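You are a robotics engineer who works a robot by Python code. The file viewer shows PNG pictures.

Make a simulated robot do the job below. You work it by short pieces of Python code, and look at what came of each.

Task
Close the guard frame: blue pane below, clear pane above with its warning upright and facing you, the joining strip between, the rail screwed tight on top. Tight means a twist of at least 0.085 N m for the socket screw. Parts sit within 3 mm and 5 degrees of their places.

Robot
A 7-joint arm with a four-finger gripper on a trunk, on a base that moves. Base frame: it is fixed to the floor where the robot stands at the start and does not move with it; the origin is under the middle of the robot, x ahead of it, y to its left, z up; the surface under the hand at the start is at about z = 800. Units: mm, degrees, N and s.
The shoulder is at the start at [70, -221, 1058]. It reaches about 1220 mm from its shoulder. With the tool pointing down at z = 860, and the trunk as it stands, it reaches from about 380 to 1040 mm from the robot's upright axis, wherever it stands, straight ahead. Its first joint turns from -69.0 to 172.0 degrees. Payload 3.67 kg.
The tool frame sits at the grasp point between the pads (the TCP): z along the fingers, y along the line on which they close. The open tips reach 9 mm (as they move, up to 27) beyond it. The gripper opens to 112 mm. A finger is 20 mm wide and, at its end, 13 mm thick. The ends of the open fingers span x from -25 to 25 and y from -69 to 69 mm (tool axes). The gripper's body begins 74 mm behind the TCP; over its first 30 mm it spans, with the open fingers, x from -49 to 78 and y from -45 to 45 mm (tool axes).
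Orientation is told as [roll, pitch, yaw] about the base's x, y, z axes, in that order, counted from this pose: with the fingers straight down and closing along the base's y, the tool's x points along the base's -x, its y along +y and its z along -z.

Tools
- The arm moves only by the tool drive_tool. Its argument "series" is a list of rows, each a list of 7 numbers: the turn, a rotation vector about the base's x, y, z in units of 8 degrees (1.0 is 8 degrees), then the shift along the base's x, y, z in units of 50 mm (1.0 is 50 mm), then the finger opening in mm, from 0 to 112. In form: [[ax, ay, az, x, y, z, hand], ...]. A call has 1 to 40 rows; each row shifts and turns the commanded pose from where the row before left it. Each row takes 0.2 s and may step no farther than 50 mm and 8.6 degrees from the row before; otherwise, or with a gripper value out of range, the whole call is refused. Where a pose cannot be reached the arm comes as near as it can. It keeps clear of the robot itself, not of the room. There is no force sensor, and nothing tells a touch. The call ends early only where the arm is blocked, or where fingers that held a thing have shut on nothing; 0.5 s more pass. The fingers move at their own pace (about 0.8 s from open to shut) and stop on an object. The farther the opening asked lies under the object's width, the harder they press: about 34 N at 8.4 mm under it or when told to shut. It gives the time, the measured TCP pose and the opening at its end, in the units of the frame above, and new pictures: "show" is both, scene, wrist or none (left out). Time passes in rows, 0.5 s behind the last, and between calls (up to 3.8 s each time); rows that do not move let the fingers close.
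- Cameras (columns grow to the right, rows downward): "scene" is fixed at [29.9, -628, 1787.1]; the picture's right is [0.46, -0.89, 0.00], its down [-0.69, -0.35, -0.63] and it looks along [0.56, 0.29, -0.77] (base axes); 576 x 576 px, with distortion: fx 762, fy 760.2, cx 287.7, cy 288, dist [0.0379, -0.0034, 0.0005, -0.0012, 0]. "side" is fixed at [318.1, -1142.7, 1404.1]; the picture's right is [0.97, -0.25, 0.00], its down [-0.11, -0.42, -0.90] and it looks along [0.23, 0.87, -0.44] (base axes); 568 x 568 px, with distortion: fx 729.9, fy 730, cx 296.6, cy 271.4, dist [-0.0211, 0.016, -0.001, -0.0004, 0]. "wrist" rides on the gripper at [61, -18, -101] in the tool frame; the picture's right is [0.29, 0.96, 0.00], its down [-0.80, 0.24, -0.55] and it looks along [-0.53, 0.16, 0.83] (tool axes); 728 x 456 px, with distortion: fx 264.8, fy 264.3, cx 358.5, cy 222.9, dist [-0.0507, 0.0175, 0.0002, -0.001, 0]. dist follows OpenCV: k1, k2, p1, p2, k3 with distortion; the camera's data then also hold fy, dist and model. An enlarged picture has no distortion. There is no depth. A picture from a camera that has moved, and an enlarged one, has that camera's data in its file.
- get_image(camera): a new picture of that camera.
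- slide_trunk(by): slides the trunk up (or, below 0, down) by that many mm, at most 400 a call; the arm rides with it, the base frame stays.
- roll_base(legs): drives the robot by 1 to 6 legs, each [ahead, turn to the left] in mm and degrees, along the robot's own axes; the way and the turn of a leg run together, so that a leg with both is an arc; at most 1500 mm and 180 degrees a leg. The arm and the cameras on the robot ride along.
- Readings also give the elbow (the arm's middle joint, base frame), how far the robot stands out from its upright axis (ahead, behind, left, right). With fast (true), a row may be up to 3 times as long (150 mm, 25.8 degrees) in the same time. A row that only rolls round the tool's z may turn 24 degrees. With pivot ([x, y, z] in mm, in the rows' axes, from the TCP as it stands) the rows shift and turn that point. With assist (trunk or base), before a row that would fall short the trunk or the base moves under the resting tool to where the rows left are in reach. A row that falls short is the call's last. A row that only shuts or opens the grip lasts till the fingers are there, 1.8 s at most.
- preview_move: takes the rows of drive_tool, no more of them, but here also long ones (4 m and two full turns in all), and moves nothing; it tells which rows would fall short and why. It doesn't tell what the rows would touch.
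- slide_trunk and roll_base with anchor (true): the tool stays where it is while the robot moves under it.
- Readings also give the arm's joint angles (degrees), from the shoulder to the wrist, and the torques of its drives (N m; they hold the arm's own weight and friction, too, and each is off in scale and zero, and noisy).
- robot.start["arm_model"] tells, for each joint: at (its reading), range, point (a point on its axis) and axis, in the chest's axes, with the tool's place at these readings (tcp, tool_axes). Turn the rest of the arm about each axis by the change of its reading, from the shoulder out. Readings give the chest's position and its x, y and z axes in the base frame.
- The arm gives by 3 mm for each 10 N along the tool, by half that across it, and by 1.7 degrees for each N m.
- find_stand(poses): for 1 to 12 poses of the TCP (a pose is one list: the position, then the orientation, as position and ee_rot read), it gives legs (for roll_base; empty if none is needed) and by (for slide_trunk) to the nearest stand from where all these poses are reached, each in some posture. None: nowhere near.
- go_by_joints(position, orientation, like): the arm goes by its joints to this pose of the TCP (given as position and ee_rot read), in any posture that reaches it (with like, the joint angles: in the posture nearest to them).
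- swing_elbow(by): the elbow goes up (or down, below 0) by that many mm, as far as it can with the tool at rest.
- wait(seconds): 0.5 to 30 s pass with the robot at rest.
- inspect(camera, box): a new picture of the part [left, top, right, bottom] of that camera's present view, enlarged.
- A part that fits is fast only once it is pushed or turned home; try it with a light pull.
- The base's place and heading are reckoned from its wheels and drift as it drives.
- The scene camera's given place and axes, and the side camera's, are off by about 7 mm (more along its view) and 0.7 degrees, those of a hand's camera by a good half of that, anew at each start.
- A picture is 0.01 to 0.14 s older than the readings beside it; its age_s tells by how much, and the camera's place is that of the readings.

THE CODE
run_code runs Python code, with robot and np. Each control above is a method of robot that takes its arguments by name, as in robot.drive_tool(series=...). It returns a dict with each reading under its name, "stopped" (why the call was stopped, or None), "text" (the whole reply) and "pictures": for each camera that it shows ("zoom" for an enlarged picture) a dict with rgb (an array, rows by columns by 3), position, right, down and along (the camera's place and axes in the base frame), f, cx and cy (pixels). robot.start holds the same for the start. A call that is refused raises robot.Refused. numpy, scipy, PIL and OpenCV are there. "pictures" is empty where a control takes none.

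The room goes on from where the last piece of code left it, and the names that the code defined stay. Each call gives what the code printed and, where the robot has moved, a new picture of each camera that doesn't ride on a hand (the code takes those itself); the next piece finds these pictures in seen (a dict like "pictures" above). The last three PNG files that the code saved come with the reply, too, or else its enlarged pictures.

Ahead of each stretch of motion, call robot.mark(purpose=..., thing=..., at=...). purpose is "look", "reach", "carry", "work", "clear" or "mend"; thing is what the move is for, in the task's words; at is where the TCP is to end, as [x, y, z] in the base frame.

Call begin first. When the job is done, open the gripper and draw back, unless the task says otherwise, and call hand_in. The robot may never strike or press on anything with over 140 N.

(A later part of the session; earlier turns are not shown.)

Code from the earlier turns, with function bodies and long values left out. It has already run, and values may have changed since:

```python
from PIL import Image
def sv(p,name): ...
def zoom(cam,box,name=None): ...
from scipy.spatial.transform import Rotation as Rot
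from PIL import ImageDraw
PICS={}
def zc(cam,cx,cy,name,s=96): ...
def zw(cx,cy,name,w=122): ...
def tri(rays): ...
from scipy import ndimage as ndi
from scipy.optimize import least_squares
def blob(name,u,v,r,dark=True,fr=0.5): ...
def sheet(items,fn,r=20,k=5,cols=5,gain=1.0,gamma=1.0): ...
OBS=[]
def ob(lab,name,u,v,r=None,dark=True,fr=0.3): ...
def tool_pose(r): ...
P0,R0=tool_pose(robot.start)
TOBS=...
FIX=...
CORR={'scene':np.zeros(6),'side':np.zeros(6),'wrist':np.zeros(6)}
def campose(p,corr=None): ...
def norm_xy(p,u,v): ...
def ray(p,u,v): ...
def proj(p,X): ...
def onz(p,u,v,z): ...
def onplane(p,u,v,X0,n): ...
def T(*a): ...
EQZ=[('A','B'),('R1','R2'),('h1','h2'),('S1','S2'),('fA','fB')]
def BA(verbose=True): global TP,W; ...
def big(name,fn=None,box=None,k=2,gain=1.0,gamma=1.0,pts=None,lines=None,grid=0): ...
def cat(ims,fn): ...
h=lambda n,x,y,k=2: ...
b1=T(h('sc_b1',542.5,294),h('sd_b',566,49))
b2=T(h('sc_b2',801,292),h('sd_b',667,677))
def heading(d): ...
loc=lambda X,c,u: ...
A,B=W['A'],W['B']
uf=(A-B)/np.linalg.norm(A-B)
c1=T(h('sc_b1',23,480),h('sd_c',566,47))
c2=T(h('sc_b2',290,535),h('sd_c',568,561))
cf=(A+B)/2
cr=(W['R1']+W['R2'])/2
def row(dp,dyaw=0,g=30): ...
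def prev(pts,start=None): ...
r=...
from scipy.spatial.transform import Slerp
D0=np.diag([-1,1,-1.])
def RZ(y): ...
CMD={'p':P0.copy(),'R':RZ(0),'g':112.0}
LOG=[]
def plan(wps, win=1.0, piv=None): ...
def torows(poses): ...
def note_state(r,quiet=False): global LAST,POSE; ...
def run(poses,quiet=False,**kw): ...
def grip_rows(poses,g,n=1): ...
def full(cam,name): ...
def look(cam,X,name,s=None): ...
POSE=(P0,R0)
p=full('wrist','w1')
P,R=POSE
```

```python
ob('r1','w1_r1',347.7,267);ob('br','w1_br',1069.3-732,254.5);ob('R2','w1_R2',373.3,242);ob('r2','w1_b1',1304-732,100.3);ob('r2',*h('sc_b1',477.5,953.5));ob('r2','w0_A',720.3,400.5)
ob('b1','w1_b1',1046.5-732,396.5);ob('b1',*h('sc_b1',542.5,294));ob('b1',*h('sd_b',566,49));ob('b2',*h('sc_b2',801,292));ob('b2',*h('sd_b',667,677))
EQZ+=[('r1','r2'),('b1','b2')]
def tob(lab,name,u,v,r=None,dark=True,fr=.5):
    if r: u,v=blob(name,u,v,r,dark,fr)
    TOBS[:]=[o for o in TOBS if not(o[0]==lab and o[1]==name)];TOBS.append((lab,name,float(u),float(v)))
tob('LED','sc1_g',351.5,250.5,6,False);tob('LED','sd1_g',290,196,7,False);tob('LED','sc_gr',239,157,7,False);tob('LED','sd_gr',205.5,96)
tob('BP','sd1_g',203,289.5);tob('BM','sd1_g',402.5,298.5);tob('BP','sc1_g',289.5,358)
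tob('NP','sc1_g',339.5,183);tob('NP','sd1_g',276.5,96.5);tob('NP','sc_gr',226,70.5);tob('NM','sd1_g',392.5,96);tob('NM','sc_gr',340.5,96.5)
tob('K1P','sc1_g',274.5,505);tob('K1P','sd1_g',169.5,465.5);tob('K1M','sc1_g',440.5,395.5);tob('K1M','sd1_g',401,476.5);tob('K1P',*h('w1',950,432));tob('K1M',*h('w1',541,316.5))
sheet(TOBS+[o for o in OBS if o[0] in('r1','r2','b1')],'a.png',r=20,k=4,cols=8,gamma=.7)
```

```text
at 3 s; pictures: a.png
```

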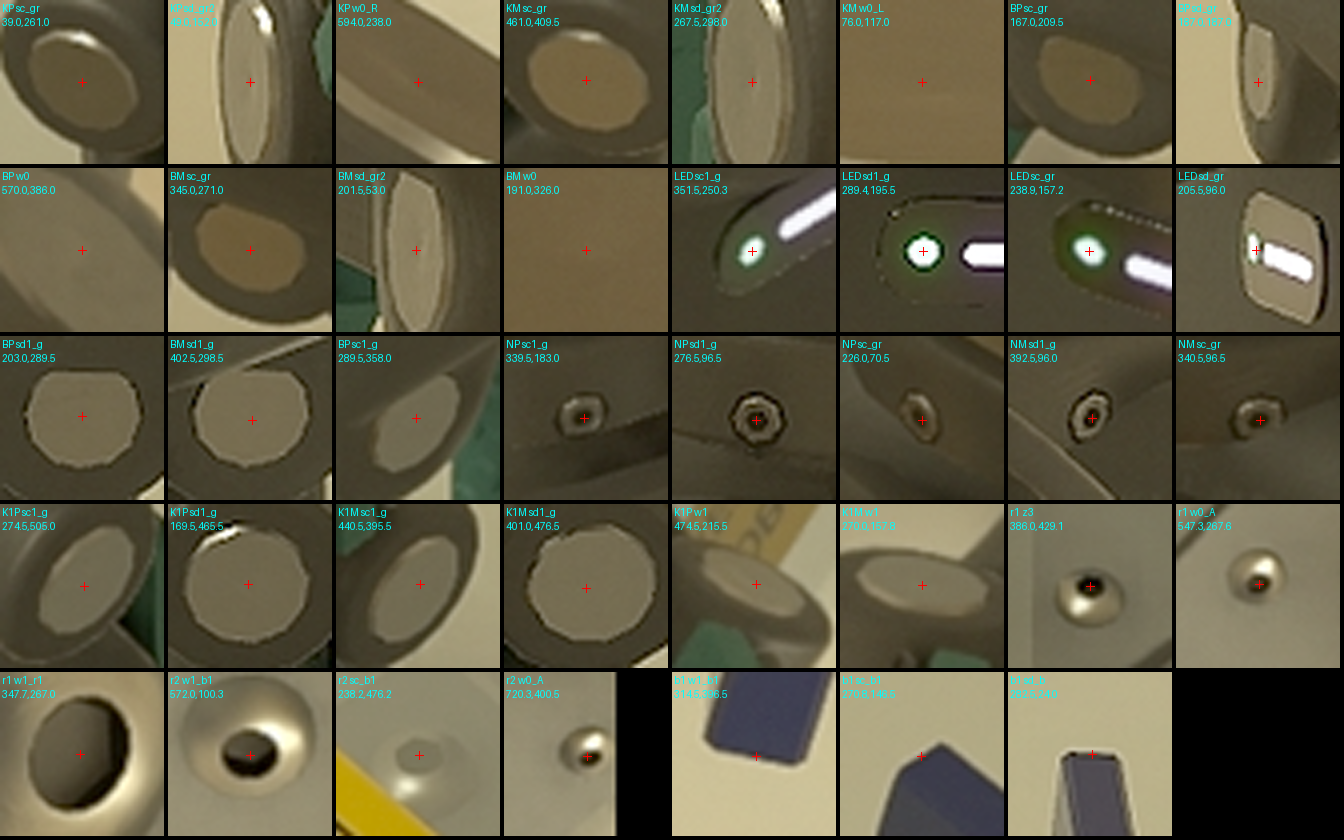

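```python
tob('LED','sd_gr',204.9,95.6);tob('NP','sc1_g',339,182.4);tob('NM','sc_gr',340,96.2);tob('NM','sd1_g',392.1,95.7);tob('BP','sd_gr',187.3,185.5)
def key(p): return tuple(p['pose'][0])
TRUE={}
def mounts():
    m={}
    for p in PICS.values():
        if p['cam']=='wrist':
            P,R=p['pose'];m[key(p)]=(R.T@(p['position']-P),R.T@np.c_[p['right'],p['down'],p['along']],p)
    return m
def setmount():
    global MP,MC
    m=mounts();MP=np.mean([v[0] for v in m.values()]+[np.array([61,-18,-101.])]*4,0);MC=Rot.from_matrix([v[1] for v in m.values()]).mean().as_matrix()
setmount()
def camtool(p):
    C=Rot.from_matrix(np.c_[p['right'],p['down'],p['along']]).as_matrix();R=C@MC.T;return p['position']-R@MP,R
def campose(p,corr=None,tp=None):
    c=(corr or CORR)[p['cam']]
    if p['cam']=='wrist':
        P,R=tp or TRUE.get(key(p)) or camtool(p);o=P+R@MP;C=R@MC
    else: o=np.array(p['position'],float);C=np.c_[p['right'],p['down'],p['along']]
    return o+C@c[:3], C@Rot.from_rotvec(np.radians(c[3:])).as_matrix()
SYM=[('KP','KM'),('BP','BM'),('NP','NM'),('K1P','K1M')]
rv=lambda R:np.degrees(Rot.from_matrix(R).as_rotvec())
def BA(verbose=True,show=None):
    global W,TP
    labs=sorted({o[0] for o in OBS if sum(q[0]==o[0] for q in OBS)>1}); tl=sorted({o[0] for o in TOBS})
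    O1=[o for o in OBS if o[0] in labs]
    X0=[tri([ray(*o[1:]) for o in O1 if o[0]==l])[0] for l in labs]
    def tr(o):
        p=PICS[o[1]];P,R=TRUE.get(key(p),p['pose']);a,d=ray(*o[1:]);return R.T@(a-P),R.T@d
    T0=[tri([tr(o) for o in TOBS if o[0]==l])[0] for l in tl]
    allo=O1+TOBS+FIX
    rd={key(PICS[o[1]]):PICS[o[1]]['pose'] for o in allo};keys=list(rd);ct={k:camtool(v[2]) for k,v in mounts().items()}
    nx=np.array([norm_xy(PICS[o[1]],o[2],o[3]) for o in allo]);ff=np.array([PICS[o[1]]['f'] for o in allo])
    s0=np.array([.12]*len(O1)+[.2 if o[0] in('LED','NP','NM') else .35 for o in TOBS]+[1.2]*len(FIX))
    E0=[np.r_[TRUE[k][0]-rd[k][0],rv(TRUE[k][1]@rd[k][1].T)] if k in TRUE else np.zeros(6) for k in keys]
    x0=np.r_[CORR['scene'],CORR['side'],CORR['wrist'],np.ravel(X0),np.ravel(T0),np.ravel(E0)]
    def unpack(x):
        c={'scene':x[:6],'side':x[6:12],'wrist':x[12:18]};n=18+3*len(labs); m=n+3*len(tl);E=x[m:].reshape(-1,6);ER=Rot.from_rotvec(np.radians(E[:,3:])).as_matrix()
        return c,dict(zip(labs,x[18:n].reshape(-1,3))),dict(zip(tl,x[n:m].reshape(-1,3))),dict(zip(keys,E)),{k:(rd[k][0]+E[i,:3],ER[i]@rd[k][1]) for i,k in enumerate(keys)}
    def res(x,det=False):
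        c,W,TP,E,TT=unpack(x);cache={};Q=[]
        for i,o in enumerate(allo):
            p=PICS[o[1]];k=key(p);P,R=TT[k];ck=(p['cam'],k if p['cam']=='wrist' else 0)
            if ck not in cache: cache[ck]=campose(p,c,(P,R))
            a,C=cache[ck]
            X=W[o[0]] if i<len(O1) else P+R@(TP[o[0]] if i<len(O1)+len(TOBS) else np.array(o[0]))
            Q.append((X-a)@C)
        Q=np.array(Q);d=(Q[:,:2]/Q[:,2:]-nx)*Q[:,2:]
        if det: return [(o[0],o[1],e.round(2)) for o,e in zip(allo,d)]
        r=list((d/np.hypot(s0,.5*Q[:,2]/ff)[:,None]).ravel())
        for k,(sp,sr) in {'scene':(4,.4),'side':(4,.4),'wrist':(2.3,.25)}.items():
            r+=list(c[k][:3]/np.array([sp,sp,sp*1.5]))+list(c[k][3:]/sr)
        for k,e in E.items():
            r+=list(e[:3]/.7)+list(e[3:]/.12)
            if k in ct: r+=list((TT[k][0]-ct[k][0])/.7)+list(rv(TT[k][1]@ct[k][1].T)/.15)
        for a,b in EQZ:
            if a in W and b in W: r.append((W[a][2]-W[b][2])/.1)
        r.append((np.linalg.norm(W['A']-W['B'])-np.linalg.norm(W['R1']-W['R2']))/.1)
        for a,b in SYM: r+=list((TP[a]-TP[b]*[1,-1,1])/.3)
        return np.array(r)
    s=least_squares(res,x0,loss='soft_l1',f_scale=2,max_nfev=30)
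    c,W,TP,E,TT=unpack(s.x); CORR.update(c);TRUE.update(TT)
    sd=np.sqrt(np.diag(np.linalg.pinv(s.jac.T@s.jac)))
    if verbose:
        print('cost',s.cost,len(s.fun),len(s.x)); print(CORR)
        for i,l in enumerate(labs):
            if show is None or l in show: print(l,W[l],sd[18+3*i:21+3*i])
        if show is None: print(TP)
        for k in keys: print(TT[k][0],'true-read',E[k],'true-cam',np.r_[TT[k][0]-ct[k][0],rv(TT[k][1]@ct[k][1].T)] if k in ct else '')
        print([d for d in res(s.x,True) if np.abs(d[2]).max()>.6 and isinstance(d[0],str)])
        print('AB',np.linalg.norm(W['A']-W['B']),heading(W['A']-W['B']),(W['A']+W['B'])/2)
BA();print((W['b1']+W['b2'])/2,heading(W['b1']-W['b2']))
```

```text
Traceback (most recent call last):
  File "code18", line 74, in <module>
    BA();print((W['b1']+W['b2'])/2,heading(W['b1']-W['b2']))
    ~~^^
  File "code18", line 34, in BA
    rd={key(PICS[o[1]]):PICS[o[1]]['pose'] for o in allo};keys=list(rd);ct={k:camtool(v[2]) for k,v in mounts().items()}
        ~~~^^^^^^^^^^^^
  File "code18", line 3, in key
    def key(p): return tuple(p['pose'][0])
                             ~^^^^^^^^
KeyError: 'pose'
at 3 s; pictures: none, as the robot has not moved
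```

```python
for n,p in PICS.items(): p.setdefault('pose',(P0,R0))
BA();print((W['b1']+W['b2'])/2,heading(W['b1']-W['b2']))
```

```text
cost 72.72175927067426 242 108
{'scene': array([ 0.26,  2.53, -3.19, -0.17,  0.02, -0.06]), 'side': array([-2.94, -0.58, -1.04,  0.26,  0.1 , -0.07]), 'wrist': array([ 0.76,  0.02,  3.99,  0.37,  0.34, -0.29])}
A [ 641.72 -424.25 1030.34] [0.54 0.48 0.72]
B [ 558.68 -649.   1030.32] [0.79 0.75 0.72]
R1 [1084.86  106.21  811.58] [1.32 1.47 1.13]
R2 [ 994.24 -115.59  811.58] [1.08 1.12 1.13]
S1 [ 483.08 -408.14  819.82] [0.71 0.65 0.97]
S2 [ 469.28 -445.51  819.83] [0.74 0.68 0.97]
b1 [ 806.7  -151.59  885.51] [0.67 0.79 0.84]
b2 [ 734.84 -345.4   885.51] [0.61 0.58 0.84]
br [ 573.96 -230.06  849.59] [0.6  0.6  0.85]
fA [ 604.81 -410.36  807.94] [0.67 0.6  0.98]
fB [ 521.66 -635.29  807.94] [0.94 0.85 0.98]
h1 [ 492.57 -382.77  807.  ] [0.7  0.66 0.99]
h2 [ 459.99 -470.96  806.99] [0.78 0.71 0.99]
k1 [ 440.81 -522.54  805.97] [0.85 0.78 1.05]
r1 [ 704.71 -298.4   808.26] [0.61 0.57 0.93]
r2 [ 753.18 -167.37  808.26] [0.66 0.73 0.93]
wh [ 480.8  -324.1   849.53] [0.65 0.64 0.95]
{'BM': array([ 27.07, -27.89, -78.21]), 'BP': array([ 26.98,  28.21, -78.13]), 'K1M': array([ 26.55, -33.73, -22.7 ]), 'K1P': array([ 26.58,  33.9 , -22.67]), 'KM': array([ 26.91, -68.87, -40.62]), 'KP': array([ 26.88,  68.96, -40.48]), 'LED': array([  29.3 ,    7.03, -108.35]), 'NM': array([  28.59,  -18.43, -138.41]), 'NP': array([  29.92,   13.24, -137.48])}
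[ 583.75 -445.5  1201.95] true-read [-0.55  0.6  -0.45  0.02  0.02  0.03] true-cam [ 0.3   0.34  0.26  0.05 -0.08  0.09]
[ 769.94 -248.86  949.58] true-read [ 0.74 -0.66  0.08  0.01  0.1   0.06] true-cam [-0.28 -0.26  0.08 -0.1   0.11 -0.  ]
[('K1M', 'sd1_g', array([ 0.77, -0.15])), ('NM', 'sc_gr', array([-0.96,  0.5 ]))]
AB 239.60458923589394 69.72088919709141 [ 600.2  -536.63 1030.33]
[ 770.77 -248.5   885.51] 69.65550352440555
at 3 s; pictures: none, as the robot has not moved
```

```python
SYM.remove(('NP','NM'))
BA();cb=(W['b1']+W['b2'])/2;print(cb,heading(W['b1']-W['b2']))
def eul(R): return Rot.from_matrix(R@D0).as_euler('xyz',degrees=True)
Pt,Rt=TRUE[tuple(POSE[0])];print(Pt,eul(Rt))
# extent of the hand camera in tool axes
for q in [T(('sc1_g',515,321),('sd1_g',395,289)),T(('sc1_g',574,240),('sd1_g',467,222))]: print(Rt.T@(q[0]-Pt),q[1])
print(Rt.T@(onplane('sc1_g',576,245,Pt+Rt@[0,-22,0],Rt[:,1])-Pt), R0.T@(onplane('sd_gr',50,86,P0+R0@[0,-22,0],R0[:,1])-P0), R0.T@(onplane('sd_gr',466,60,P0+R0@[0,-22,0],R0[:,1])-P0))
```

```text
cost 20.180787404496012 239 108
{'scene': array([ 1.72,  1.68, -3.48, -0.22, -0.06, -0.02]), 'side': array([-2.25, -0.29, -1.41,  0.28,  0.06, -0.  ]), 'wrist': array([ 0.45,  0.09,  4.11,  0.38,  0.45, -0.25])}
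A [ 641.83 -424.3  1030.16] [0.53 0.47 0.72]
B [ 558.76 -649.17 1030.14] [0.79 0.74 0.72]
R1 [1084.8   106.7   811.08] [1.31 1.46 1.13]
R2 [ 994.19 -115.25  811.07] [1.07 1.11 1.13]
S1 [ 482.85 -408.05  819.79] [0.7  0.65 0.97]
S2 [ 469.05 -445.45  819.8 ] [0.73 0.67 0.97]
b1 [ 806.61 -151.39  885.28] [0.67 0.78 0.84]
b2 [ 734.74 -345.33  885.27] [0.61 0.57 0.84]
br [ 573.79 -229.89  849.54] [0.59 0.6  0.85]
fA [ 604.61 -410.24  807.74] [0.66 0.59 0.98]
fB [ 521.45 -635.27  807.74] [0.93 0.84 0.98]
h1 [ 492.32 -382.66  806.96] [0.69 0.65 0.99]
h2 [ 459.74 -470.9   806.95] [0.77 0.7  0.99]
k1 [ 440.57 -522.49  805.9 ] [0.84 0.77 1.05]
r1 [ 704.53 -298.23  808.01] [0.6  0.57 0.93]
r2 [ 753.01 -167.12  808.01] [0.65 0.72 0.93]
wh [ 480.6  -324.    849.57] [0.65 0.63 0.95]
{'BM': array([ 26.86, -28.06, -78.1 ]), 'BP': array([ 26.8 ,  28.01, -78.07]), 'K1M': array([ 26.55, -33.77, -22.66]), 'K1P': array([ 26.56,  33.8 , -22.65]), 'KM': array([ 26.68, -69.03, -40.46]), 'KP': array([ 26.64,  69.02, -40.38]), 'LED': array([  29.15,    6.55, -108.3 ]), 'NM': array([  26.27,  -19.3 , -137.6 ]), 'NP': array([  30.06,   12.53, -137.38])}
[ 583.87 -445.58 1202.06] true-read [-0.43  0.52 -0.34 -0.04  0.04  0.01] true-cam [ 0.42  0.25  0.37 -0.01 -0.06  0.07]
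[ 769.78 -248.75  949.48] true-read [ 0.58 -0.55 -0.02  0.01  0.04  0.04] true-cam [-0.44 -0.15 -0.02 -0.1   0.05 -0.02]
[]
AB 239.72342283641044 69.72498470019883 [ 600.3  -536.74 1030.15]
[ 770.67 -248.36  885.27] 69.66555705298194
[ 769.78 -248.75  949.48] [ 0.04  0.01 69.54]
[ 71.36 -18.31 -96.6 ] [1.5, 1.5]
[  75.74  -35.2  -118.73] [0.7, 0.7]
[  88.24  -22.   -132.34] [  86.97  -22.   -116.1 ] [ -43.73  -22.   -119.58]
at 3 s; pictures: none, as the robot has not moved
```

```python
tgt=CMD['p']+np.r_[cb[:2]-Pt[:2],882-Pt[2]]
robot.mark(purpose='reach',thing='blue pane',at=tgt.tolist())
run(grip_rows(plan([(tgt,69.68,18,28)]),0))
P,R=POSE
def gshots(i):
    P,R=POSE;full('wrist',f'w{i}');look('scene',P+[0,0,70],f'sc{i}_g',125);look('side',P+[0,0,70],f'sd{i}_g',150)
gshots(2);print('camtool',camtool(PICS['w2'])[0],eul(camtool(PICS['w2'])[1]))
look('side',cb+[0,0,-20],'sd2_b',125);look('scene',cb+[0,0,-20],'sc2_b',125)
cat([big('sc2_b',k=1,gamma=.7,pts=[W['b1'],W['b2']]),big('sd2_b',k=1,gamma=.7,pts=[W['b1'],W['b2']])],'a.png');big('w2','b.png',k=2,gamma=.7)
```

```text
t 4.6 pos [772.3, -247.6, 880.1] err [ 0.51  3.01 -2.42] rot [0.2, -0.1, 69.5] cmd [ 0.    0.   69.68] grip 5.4 
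  q [140.7, 0.4, -2.6, 99.2, 2.2, -41.7, -73.5] tq [44.94, 0.41, -1.41, -12.29, -0.03, 0.35, 0.59] chest [-0.0, -0.9, 1058.1]
camtool [ 771.54 -249.25  879.78] [ 0.18  0.05 69.61]
at 5 s; pictures: scene, side, a.png, b.png
```

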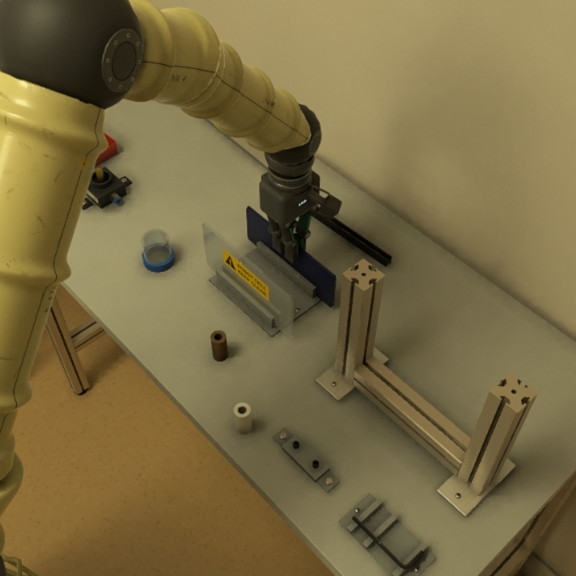

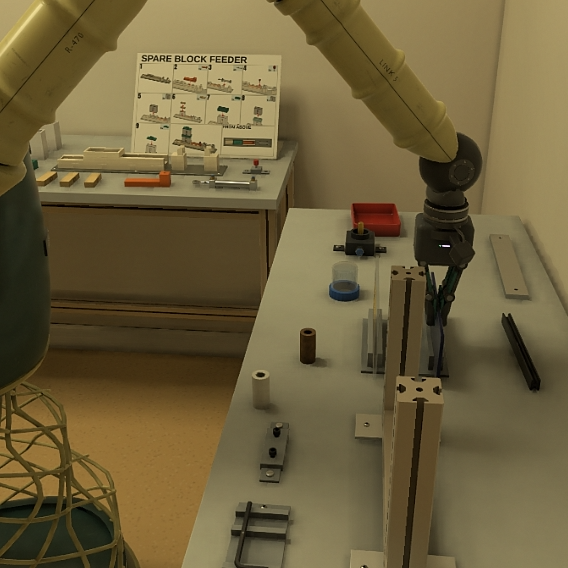

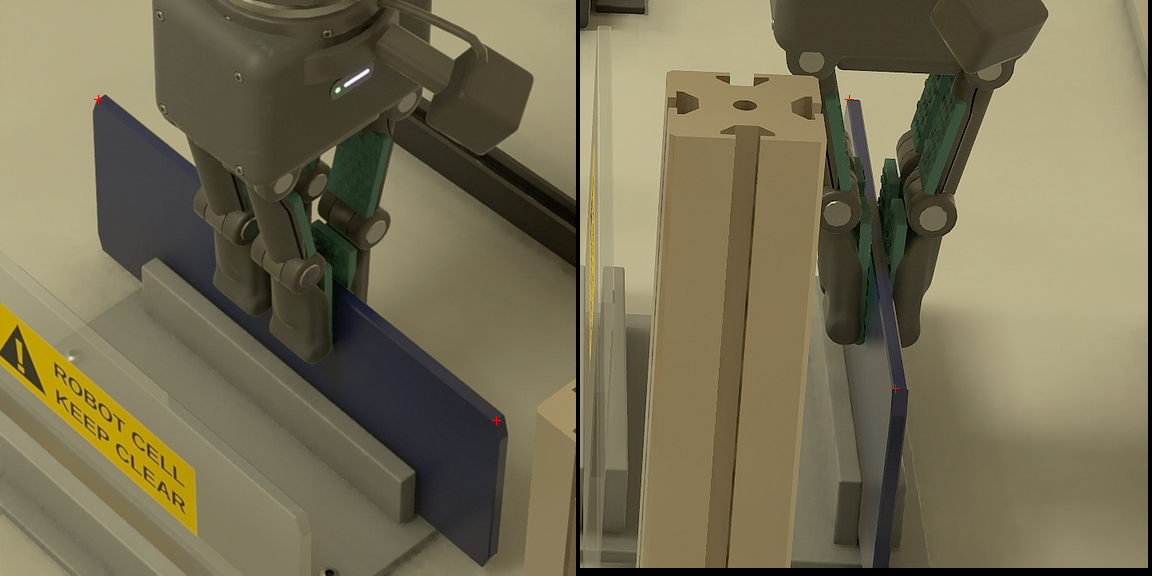

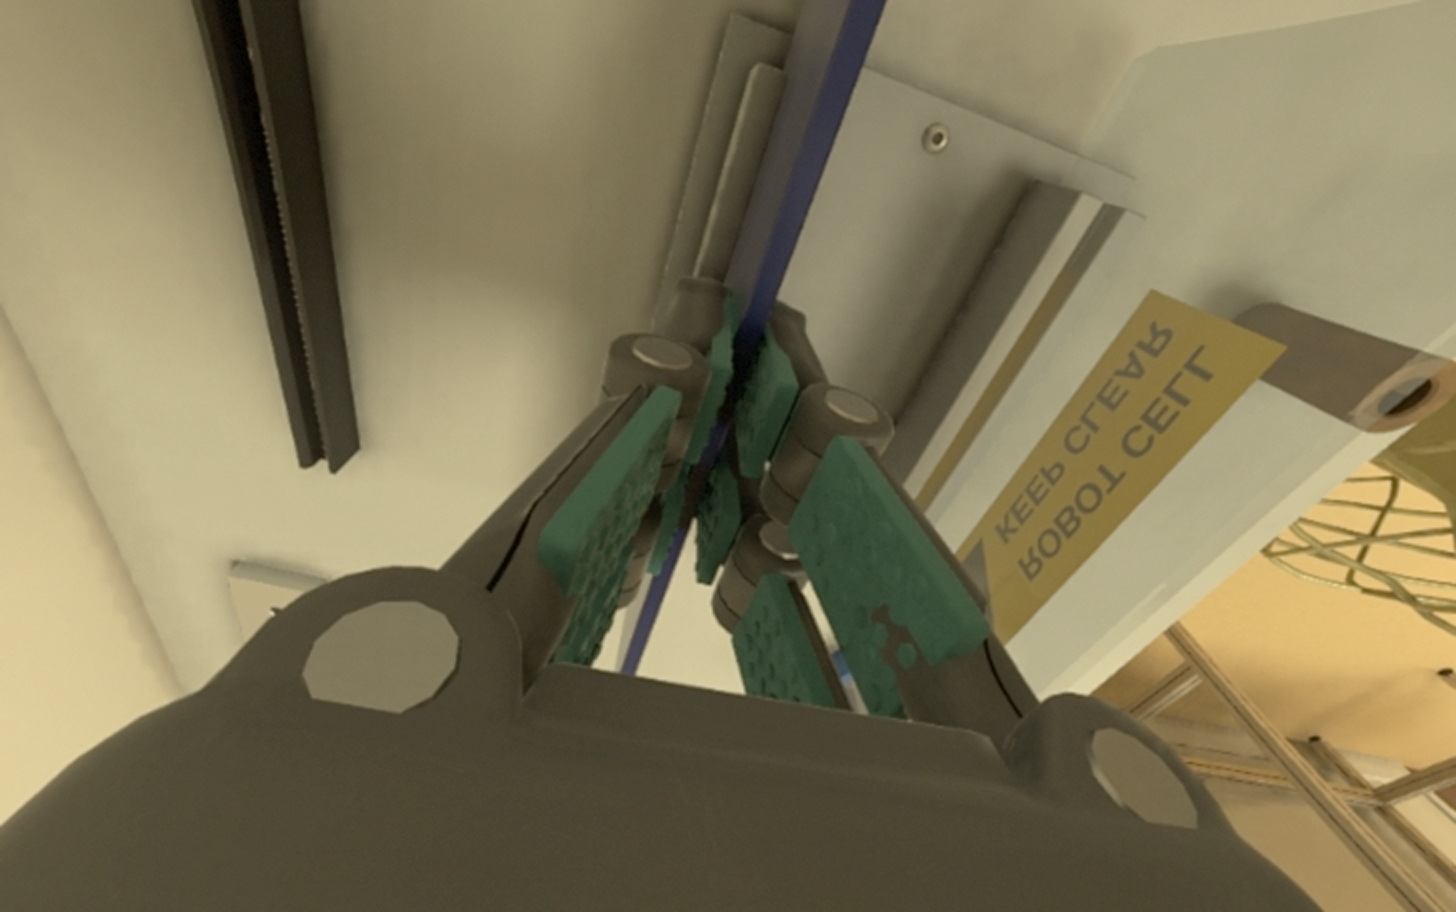

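```python
def led(tag=None):
    full('wrist','wrist_now');Pc,Rc=camtool(PICS['wrist_now']);R=Rot.from_matrix([Rc,POSE[1]]).mean().as_matrix()
    X=Pc+R@TP['LED'];rs=[]
    for cam in('scene','side'):
        n=f'{cam}_led{tag or ""}';p=look(cam,X,n);u,v=proj(n,X);a=p['rgb'].astype(float)
        m=(a[...,1]>190)&(a[...,1]>a[...,0]-3)&(a[...,2]>150);L,k=ndi.label(m);best=None
        for j in range(1,k+1):
            yy,xx=np.nonzero(L==j);d=np.hypot(xx.mean()-u,yy.mean()-v)
            if len(xx)>6 and d<16 and (best is None or d<best[0]): best=(d,xx.mean(),yy.mean())
        if best:
            rs.append(ray(n,*best[1:]))
            if tag: tob('LED',n,*best[1:])
    if len(rs)==2:
        Y,e=tri(rs);Pv=Y-R@TP['LED']
    elif rs:
        o,d=rs[0];Y=o+d*((X-o)@d);Pv=Y-R@TP['LED'];e='one view'
    else: Pv=Pc;e='no view'
    print('visual TCP',Pv,e,'cam',Pc,eul(Rc),'vis-cmd',Pv-CMD['p']);return Pv,R
Pv,Rv=led()
A,B=W['A'],W['B'];cf=(A+B)/2;uf=(A-B)/np.linalg.norm(A-B);nf=np.array([uf[1],-uf[0],0]);YF=heading(uf)
robot.mark(purpose='carry',thing='blue pane',at=[cf[0],cf[1],912])
p=CMD['p']
run(plan([(p+[-.5,0,45],None,0,25),((758,-280,1128),YF,0,48),((cf[0],cf[1],1130),YF,0,48),((cf[0],cf[1],1110),YF,0,20)]))
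```

```text
visual TCP [ 772.14 -248.23  880.94] [0.0, 0.0] cam [ 771.54 -249.25  879.78] [ 0.18  0.05 69.61] vis-cmd [ 0.35  2.38 -1.58]
t 8.6 pos [600.8, -535.6, 1110.0] err [0.5  1.14 0.  ] rot [0.2, -0.1, 69.4] cmd [ 0.    0.   69.72] grip 5.4 
  q [169.2, 16.0, -23.2, 103.8, -11.5, -60.4, -89.9] tq [25.63, -19.47, 3.7, -16.52, -0.14, 0.23, 0.65] chest [-0.1, -1.2, 1058.4]
at 9 s; pictures: scene, side, 057_zoom.png, 058_zoom.png
```

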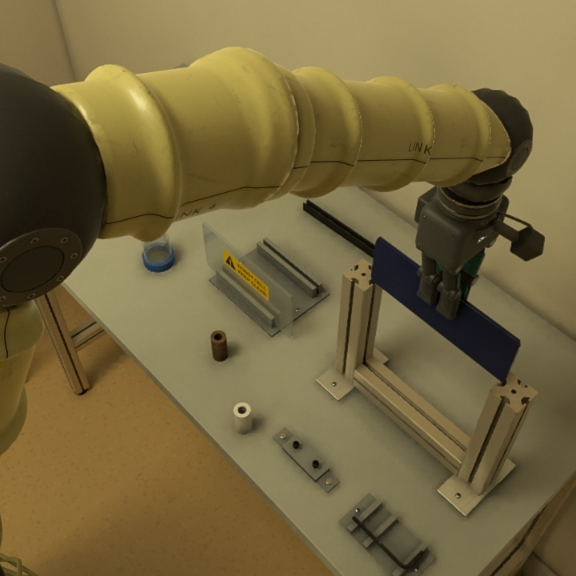

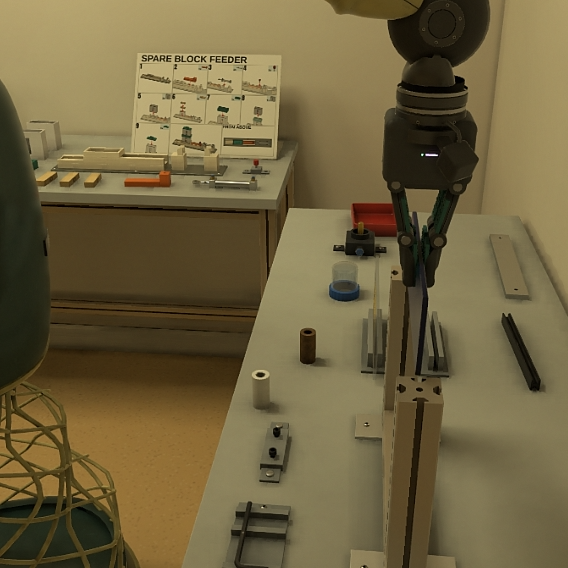

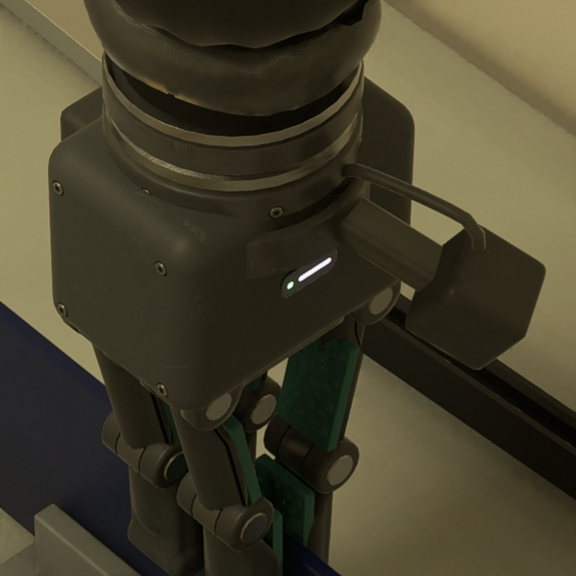

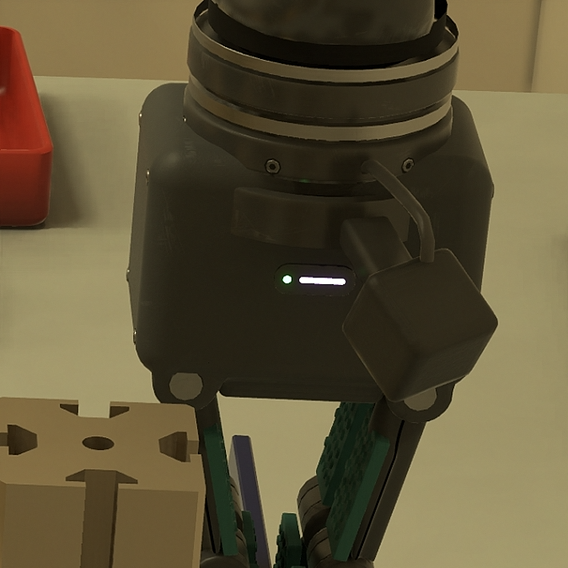

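```python
Pv,Rv=led('3')
def ends(i,z=1035,gam=.7):
    for cam,t in(('scene','sc'),('side','sd')):
        for e,s in(('A',1),('B',-1)): look(cam,np.r_[(cf+s*106*uf)[:2],z],f'{t}{i}_{e}')
    cat([big(f'sc{i}_{e}',box=(138,138,438,438),k=2.5,gamma=gam,grid=50) for e in 'AB'],'a.png')
    cat([big(f'sd{i}_{e}',box=(134,134,434,434),k=2.5,gamma=gam,grid=50) for e in 'AB'],'b.png')
ends(3);full('wrist','w3');big('w3','c.png',k=2,gamma=.8,pts=list(W.values()))
```

```text
visual TCP [ 600.51 -536.25 1109.93] [0.04, 0.04] cam [ 601.3  -536.89 1110.68] [ 0.28 -0.01 69.52] vis-cmd [ 0.21  0.49 -0.07]
at 9 s; pictures: a.png, b.png, c.png
```

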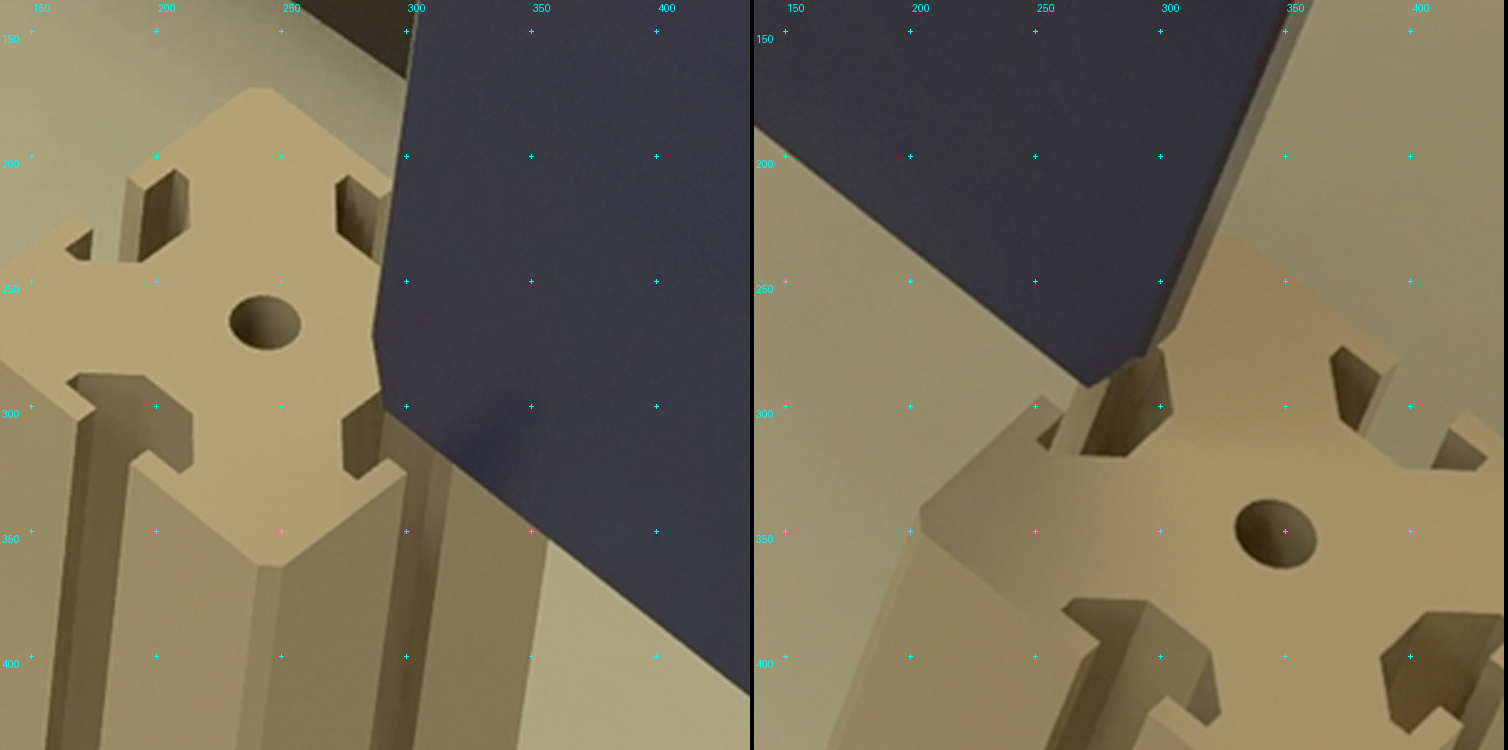

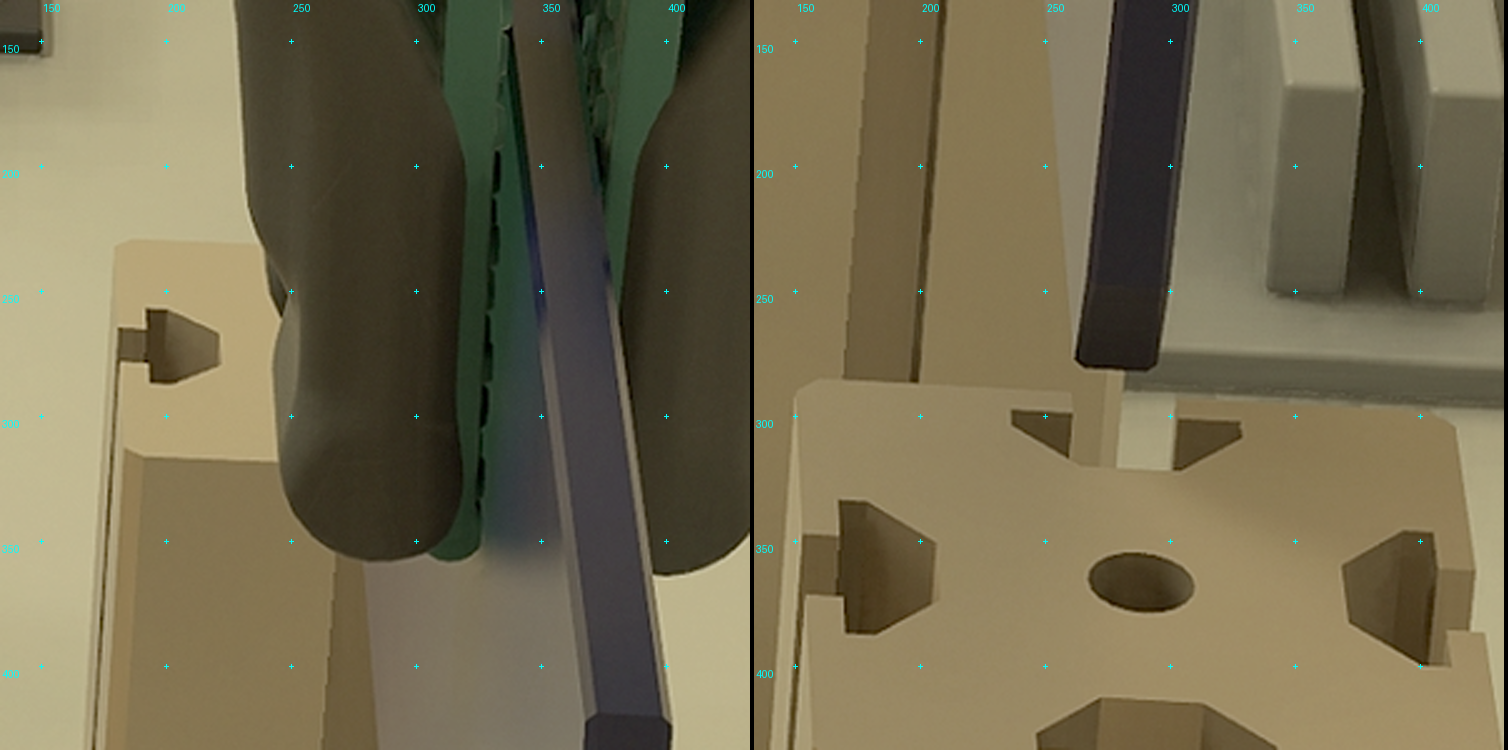

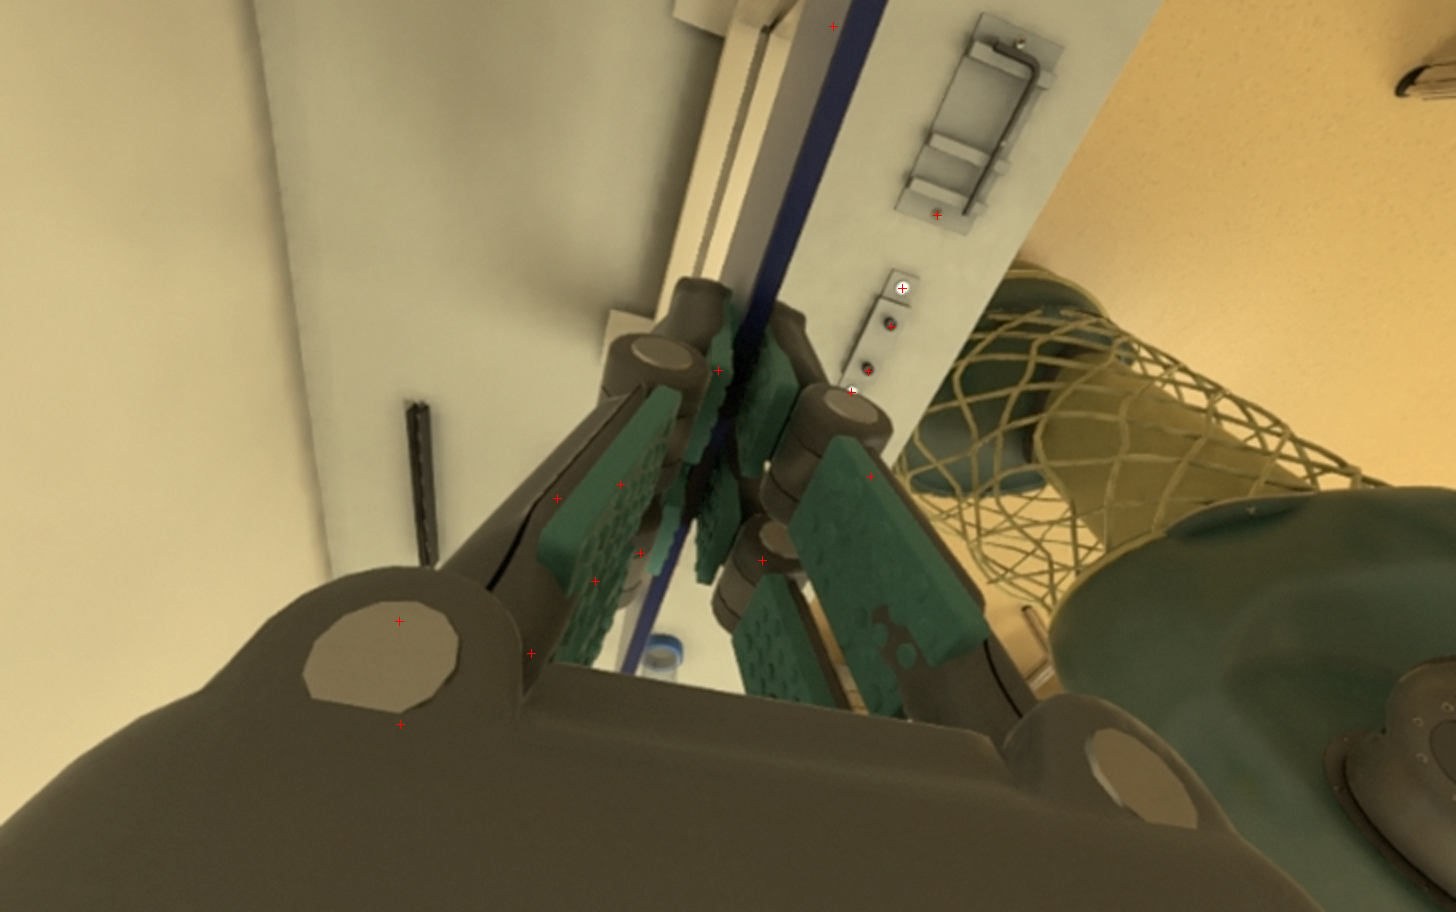

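```python
F=lambda X:loc(np.array(X),cf,uf)
def Wf(s,n,z): return np.r_[(cf+s*uf+n*nf)[:2],z]
def crop(cam,X,name,r=50,k=3.6,gamma=.6,gain=1,**kw):
    look(cam,X,name);u,v=proj(name,np.array(X,float)).round().astype(int);H,Wd=PICS[name]['rgb'].shape[:2]
    u=int(np.clip(u,r,Wd-r));v=int(np.clip(v,r,H-r))
    CR[name]=(u-r,v-r,k);return big(name,box=(u-r,v-r,u+r,v+r),k=k,gamma=gamma,gain=gain,**kw)
CR={};LAY={}
def mosaic(items,fn,cols=4,**kw):
    ims=[crop(*it,**kw) for it in items];S=ims[0].width+4;rows=-(-len(ims)//cols)
    im=Image.new('RGB',(S*min(cols,len(ims)),S*rows));LAY[fn]=(S,cols,[it[2] for it in items])
    for i,c in enumerate(ims): ImageDraw.Draw(c).text((3,3),items[i][2],fill=(0,255,255));im.paste(c,(i%cols*S,i//cols*S))
    im.save(fn)
def m(x,y,fn='a.png'):
    S,cols,names=LAY[fn];n=names[int(y//S)*cols+int(x//S)];l,t,k=CR[n];return (n,l+(x%S)/k-.5,t+(y%S)/k-.5)
mosaic([('scene',Wf(104,0,1113),'sc3_tA'),('scene',Wf(-104,0,1113),'sc3_tB'),('scene',Wf(104,0,1036),'sc3_bA'),('scene',Wf(-104,0,1036),'sc3_bB'),
('side',Wf(104,0,1113),'sd3_tA'),('side',Wf(-104,0,1113),'sd3_tB'),('side',Wf(60,0,1036),'sd3_bA'),('side',Wf(-104,0,1036),'sd3_bB')],'a.png')
look('wrist',[430,-570,815],'w3_key',215);look('wrist',W['S2'],'w3_S');big('w3_key','b.png',k=2);big('w3_S','c.png',k=2,gamma=.7)
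```

```text
at 9 s; pictures: a.png, b.png, c.png
```

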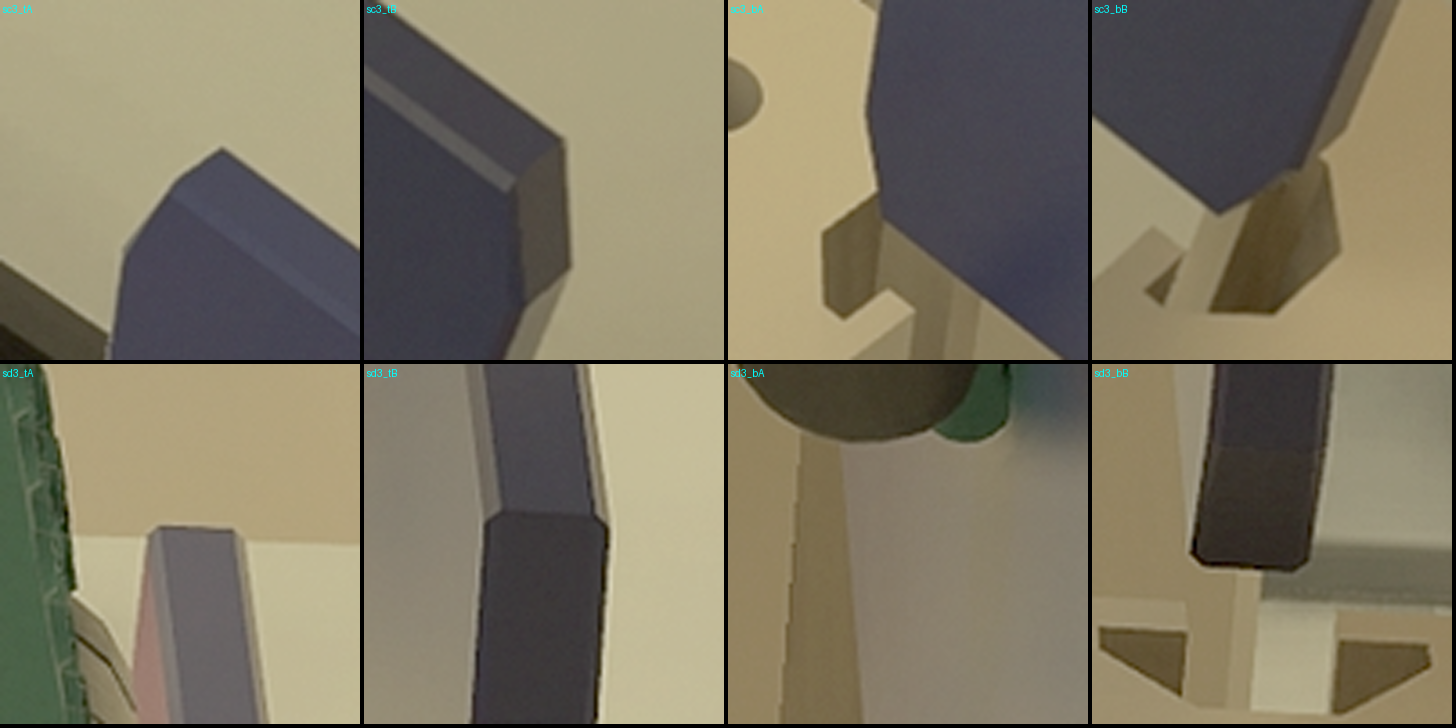

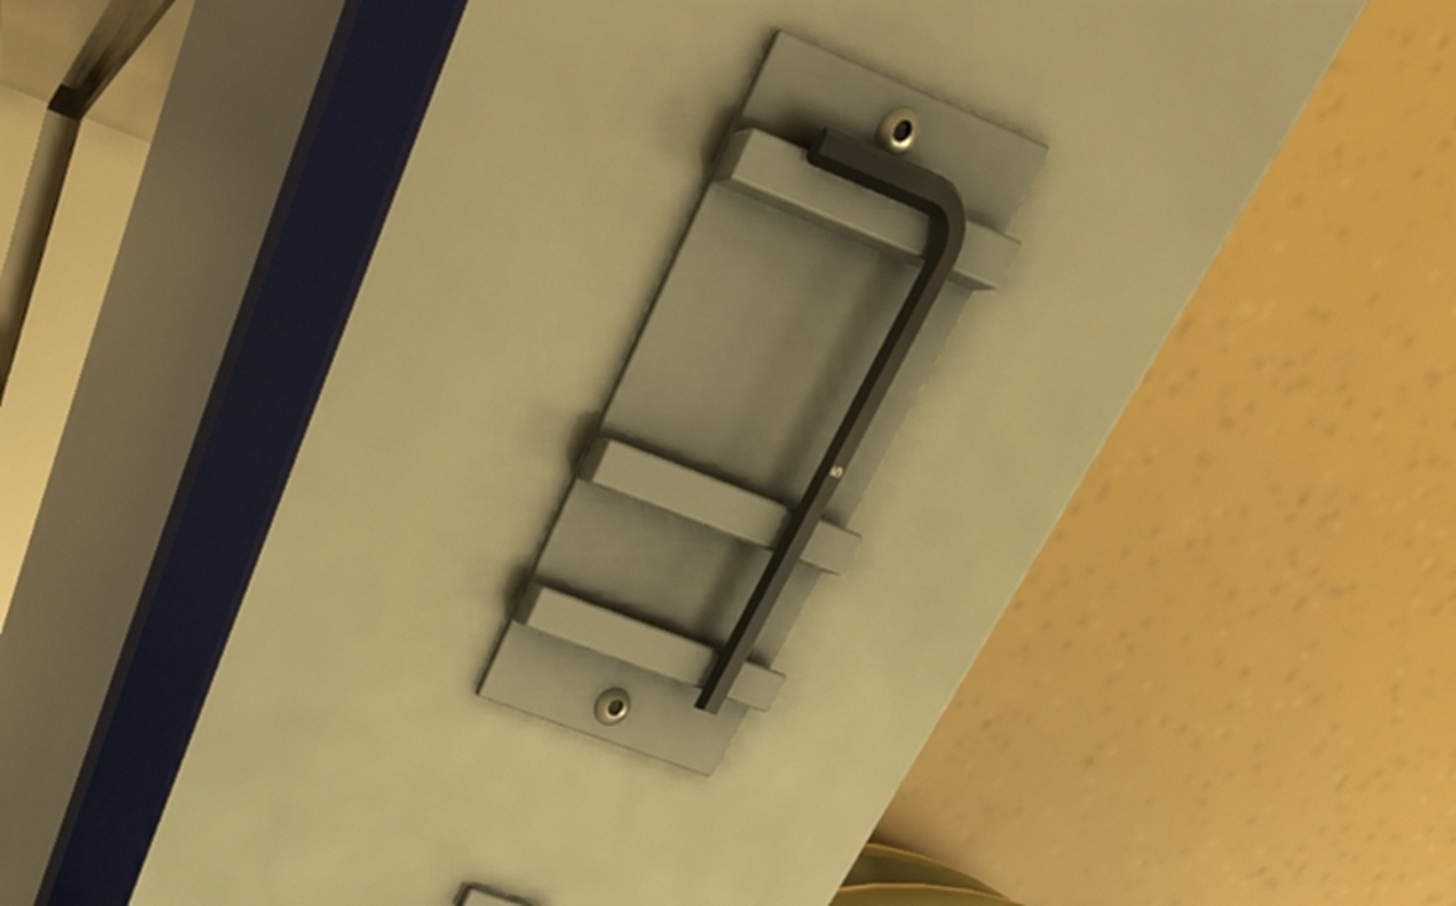

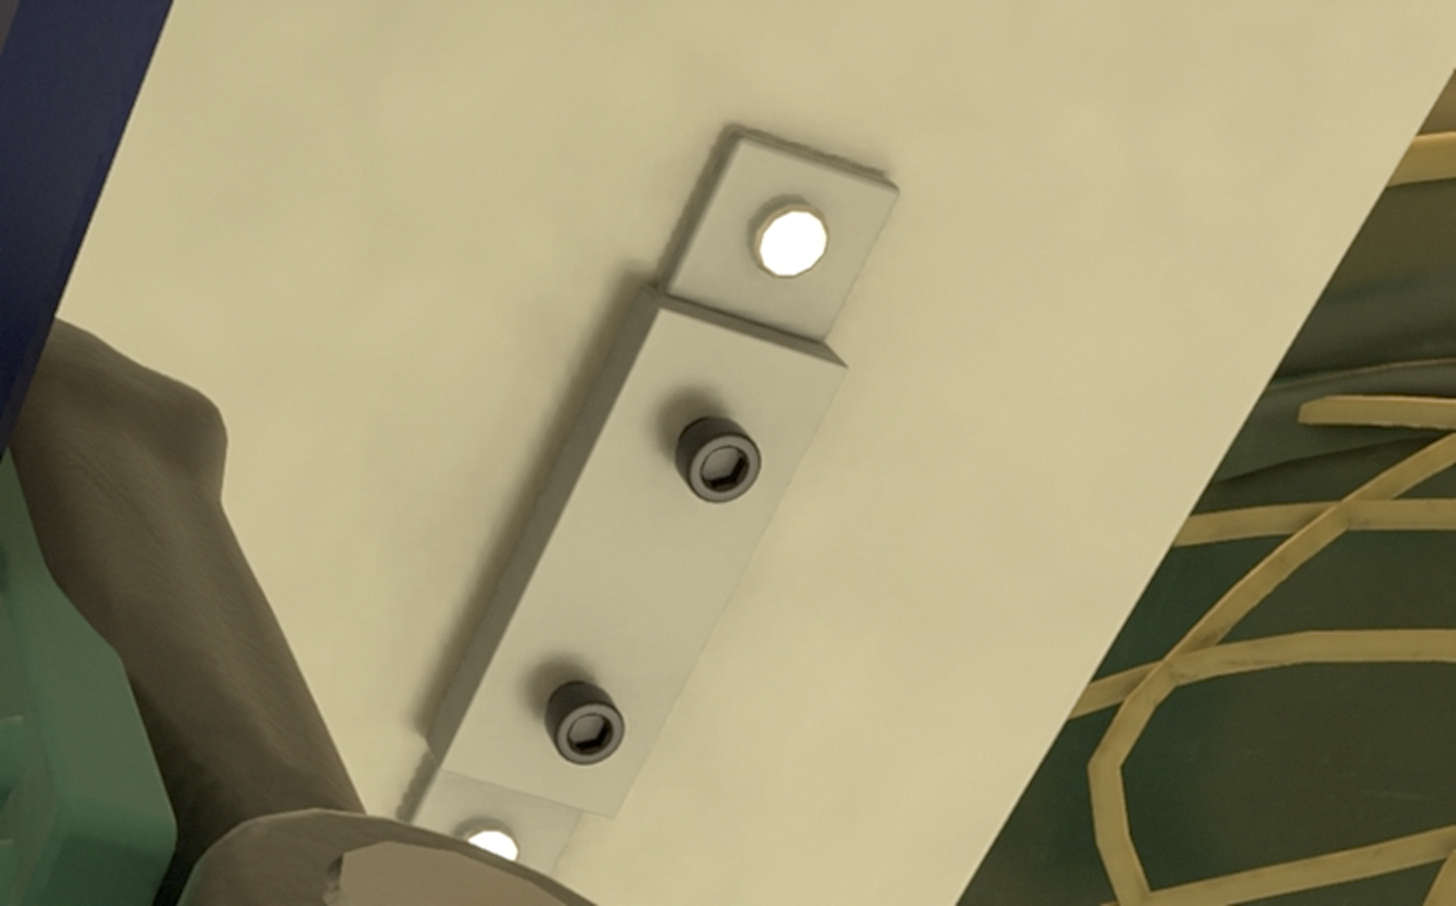

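```python
ob('h2',*h('w3_S',793,242.5));ob('S2',*h('w3_S',724.5,467));ob('S1',*h('w3_S',590,733));ob('k1',*h('w3_key',615,707));ob('k2',*h('w3_key',902.5,131));ob('k2','sc_key',465,534,11,True,.6)
EQZ.append(('k1','k2'))
BA(show=['A','B','S1','S2','k1','k2'])
def upd():
    global A,B,cf,uf,nf,YF
    A,B=W['A'],W['B'];cf=(A+B)/2;uf=(A-B)/np.linalg.norm(A-B);nf=np.array([uf[1],-uf[0],0]);YF=heading(uf)
upd()
def TF(*a):
    X,e=T(*a);print(F(X),e);return F(X)
tA=TF(m(199,165),m(197,527.5));tB=TF(m(540,158.5),m(547,513));bB=TF(m(1219,215),m(1190,556))
print('bA',F(onz(*m(883,218),bB[2]+tA[2]-tB[2])))
print('slotB',F(onz(*m(1186,632),B[2])),F(onz(*m(1339,641),B[2])),'sceneB',F(onz(*m(1152,227),B[2])),'sceneA',F(onz(*m(917,309),B[2])),F(onz(*m(888,289),B[2])))
print('bottom edge',[F(onz(*m(*q),bB[2])) for q in [(840,446),(862,720),(1172,370),(1189,545)]])
```

```text
cost 23.824139263042873 268 117
{'scene': array([ 2.  ,  1.13, -3.28, -0.24, -0.08, -0.01]), 'side': array([-1.81, -0.48, -1.27,  0.28,  0.04,  0.02]), 'wrist': array([ 0.43,  0.17,  4.17,  0.41,  0.45, -0.26])}
A [ 641.93 -424.23 1030.25] [0.42 0.44 0.67]
B [ 558.92 -649.06 1030.24] [0.57 0.6  0.67]
S1 [ 482.89 -407.98  819.99] [0.58 0.58 0.88]
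S2 [ 469.06 -445.42  820.01] [0.6  0.58 0.88]
k1 [ 440.72 -522.37  805.96] [0.68 0.64 0.93]
k2 [ 404.04 -621.58  805.96] [0.79 0.74 0.93]
[ 584.04 -445.53 1202.16] true-read [-0.26  0.57 -0.24 -0.03  0.04  0.01] true-cam [ 0.58  0.3   0.47  0.   -0.06  0.07]
[ 769.8  -248.71  949.57] true-read [ 0.6  -0.51  0.07  0.03  0.07  0.04] true-cam [-0.43 -0.12  0.08 -0.07  0.08 -0.02]
[ 600.87 -536.35 1110.12] true-read [ 0.07 -0.75  0.12 -0.05 -0.01  0.06] true-cam [-0.43  0.54 -0.56  0.   -0.11 -0.06]
[]
AB 239.6697829081731 69.73489965851685 [ 600.42 -536.64 1030.25]
[ 103.45    0.77 1114.31] [0.02, 0.02]
[-103.2     0.15 1114.2 ] [0.09, 0.09]
[-103.06   -3.24 1034.77] [0.17, 0.17]
bA [ 103.68   -2.45 1034.88]
slotB [-102.2    -3.18 1030.24] [-102.26    3.25 1030.24] sceneB [ -99.91   -3.31 1030.24] sceneA [  99.82   -2.99 1030.24] [ 102.06   -3.15 1030.24]
bottom edge [array([  73.62,   -2.9 , 1034.77]), array([  42.74,   -3.03, 1034.77]), array([ -88.87,   -3.45, 1034.77]), array([-102.43,   -3.38, 1034.77])]
at 9 s; pictures: none, as the robot has not moved
```

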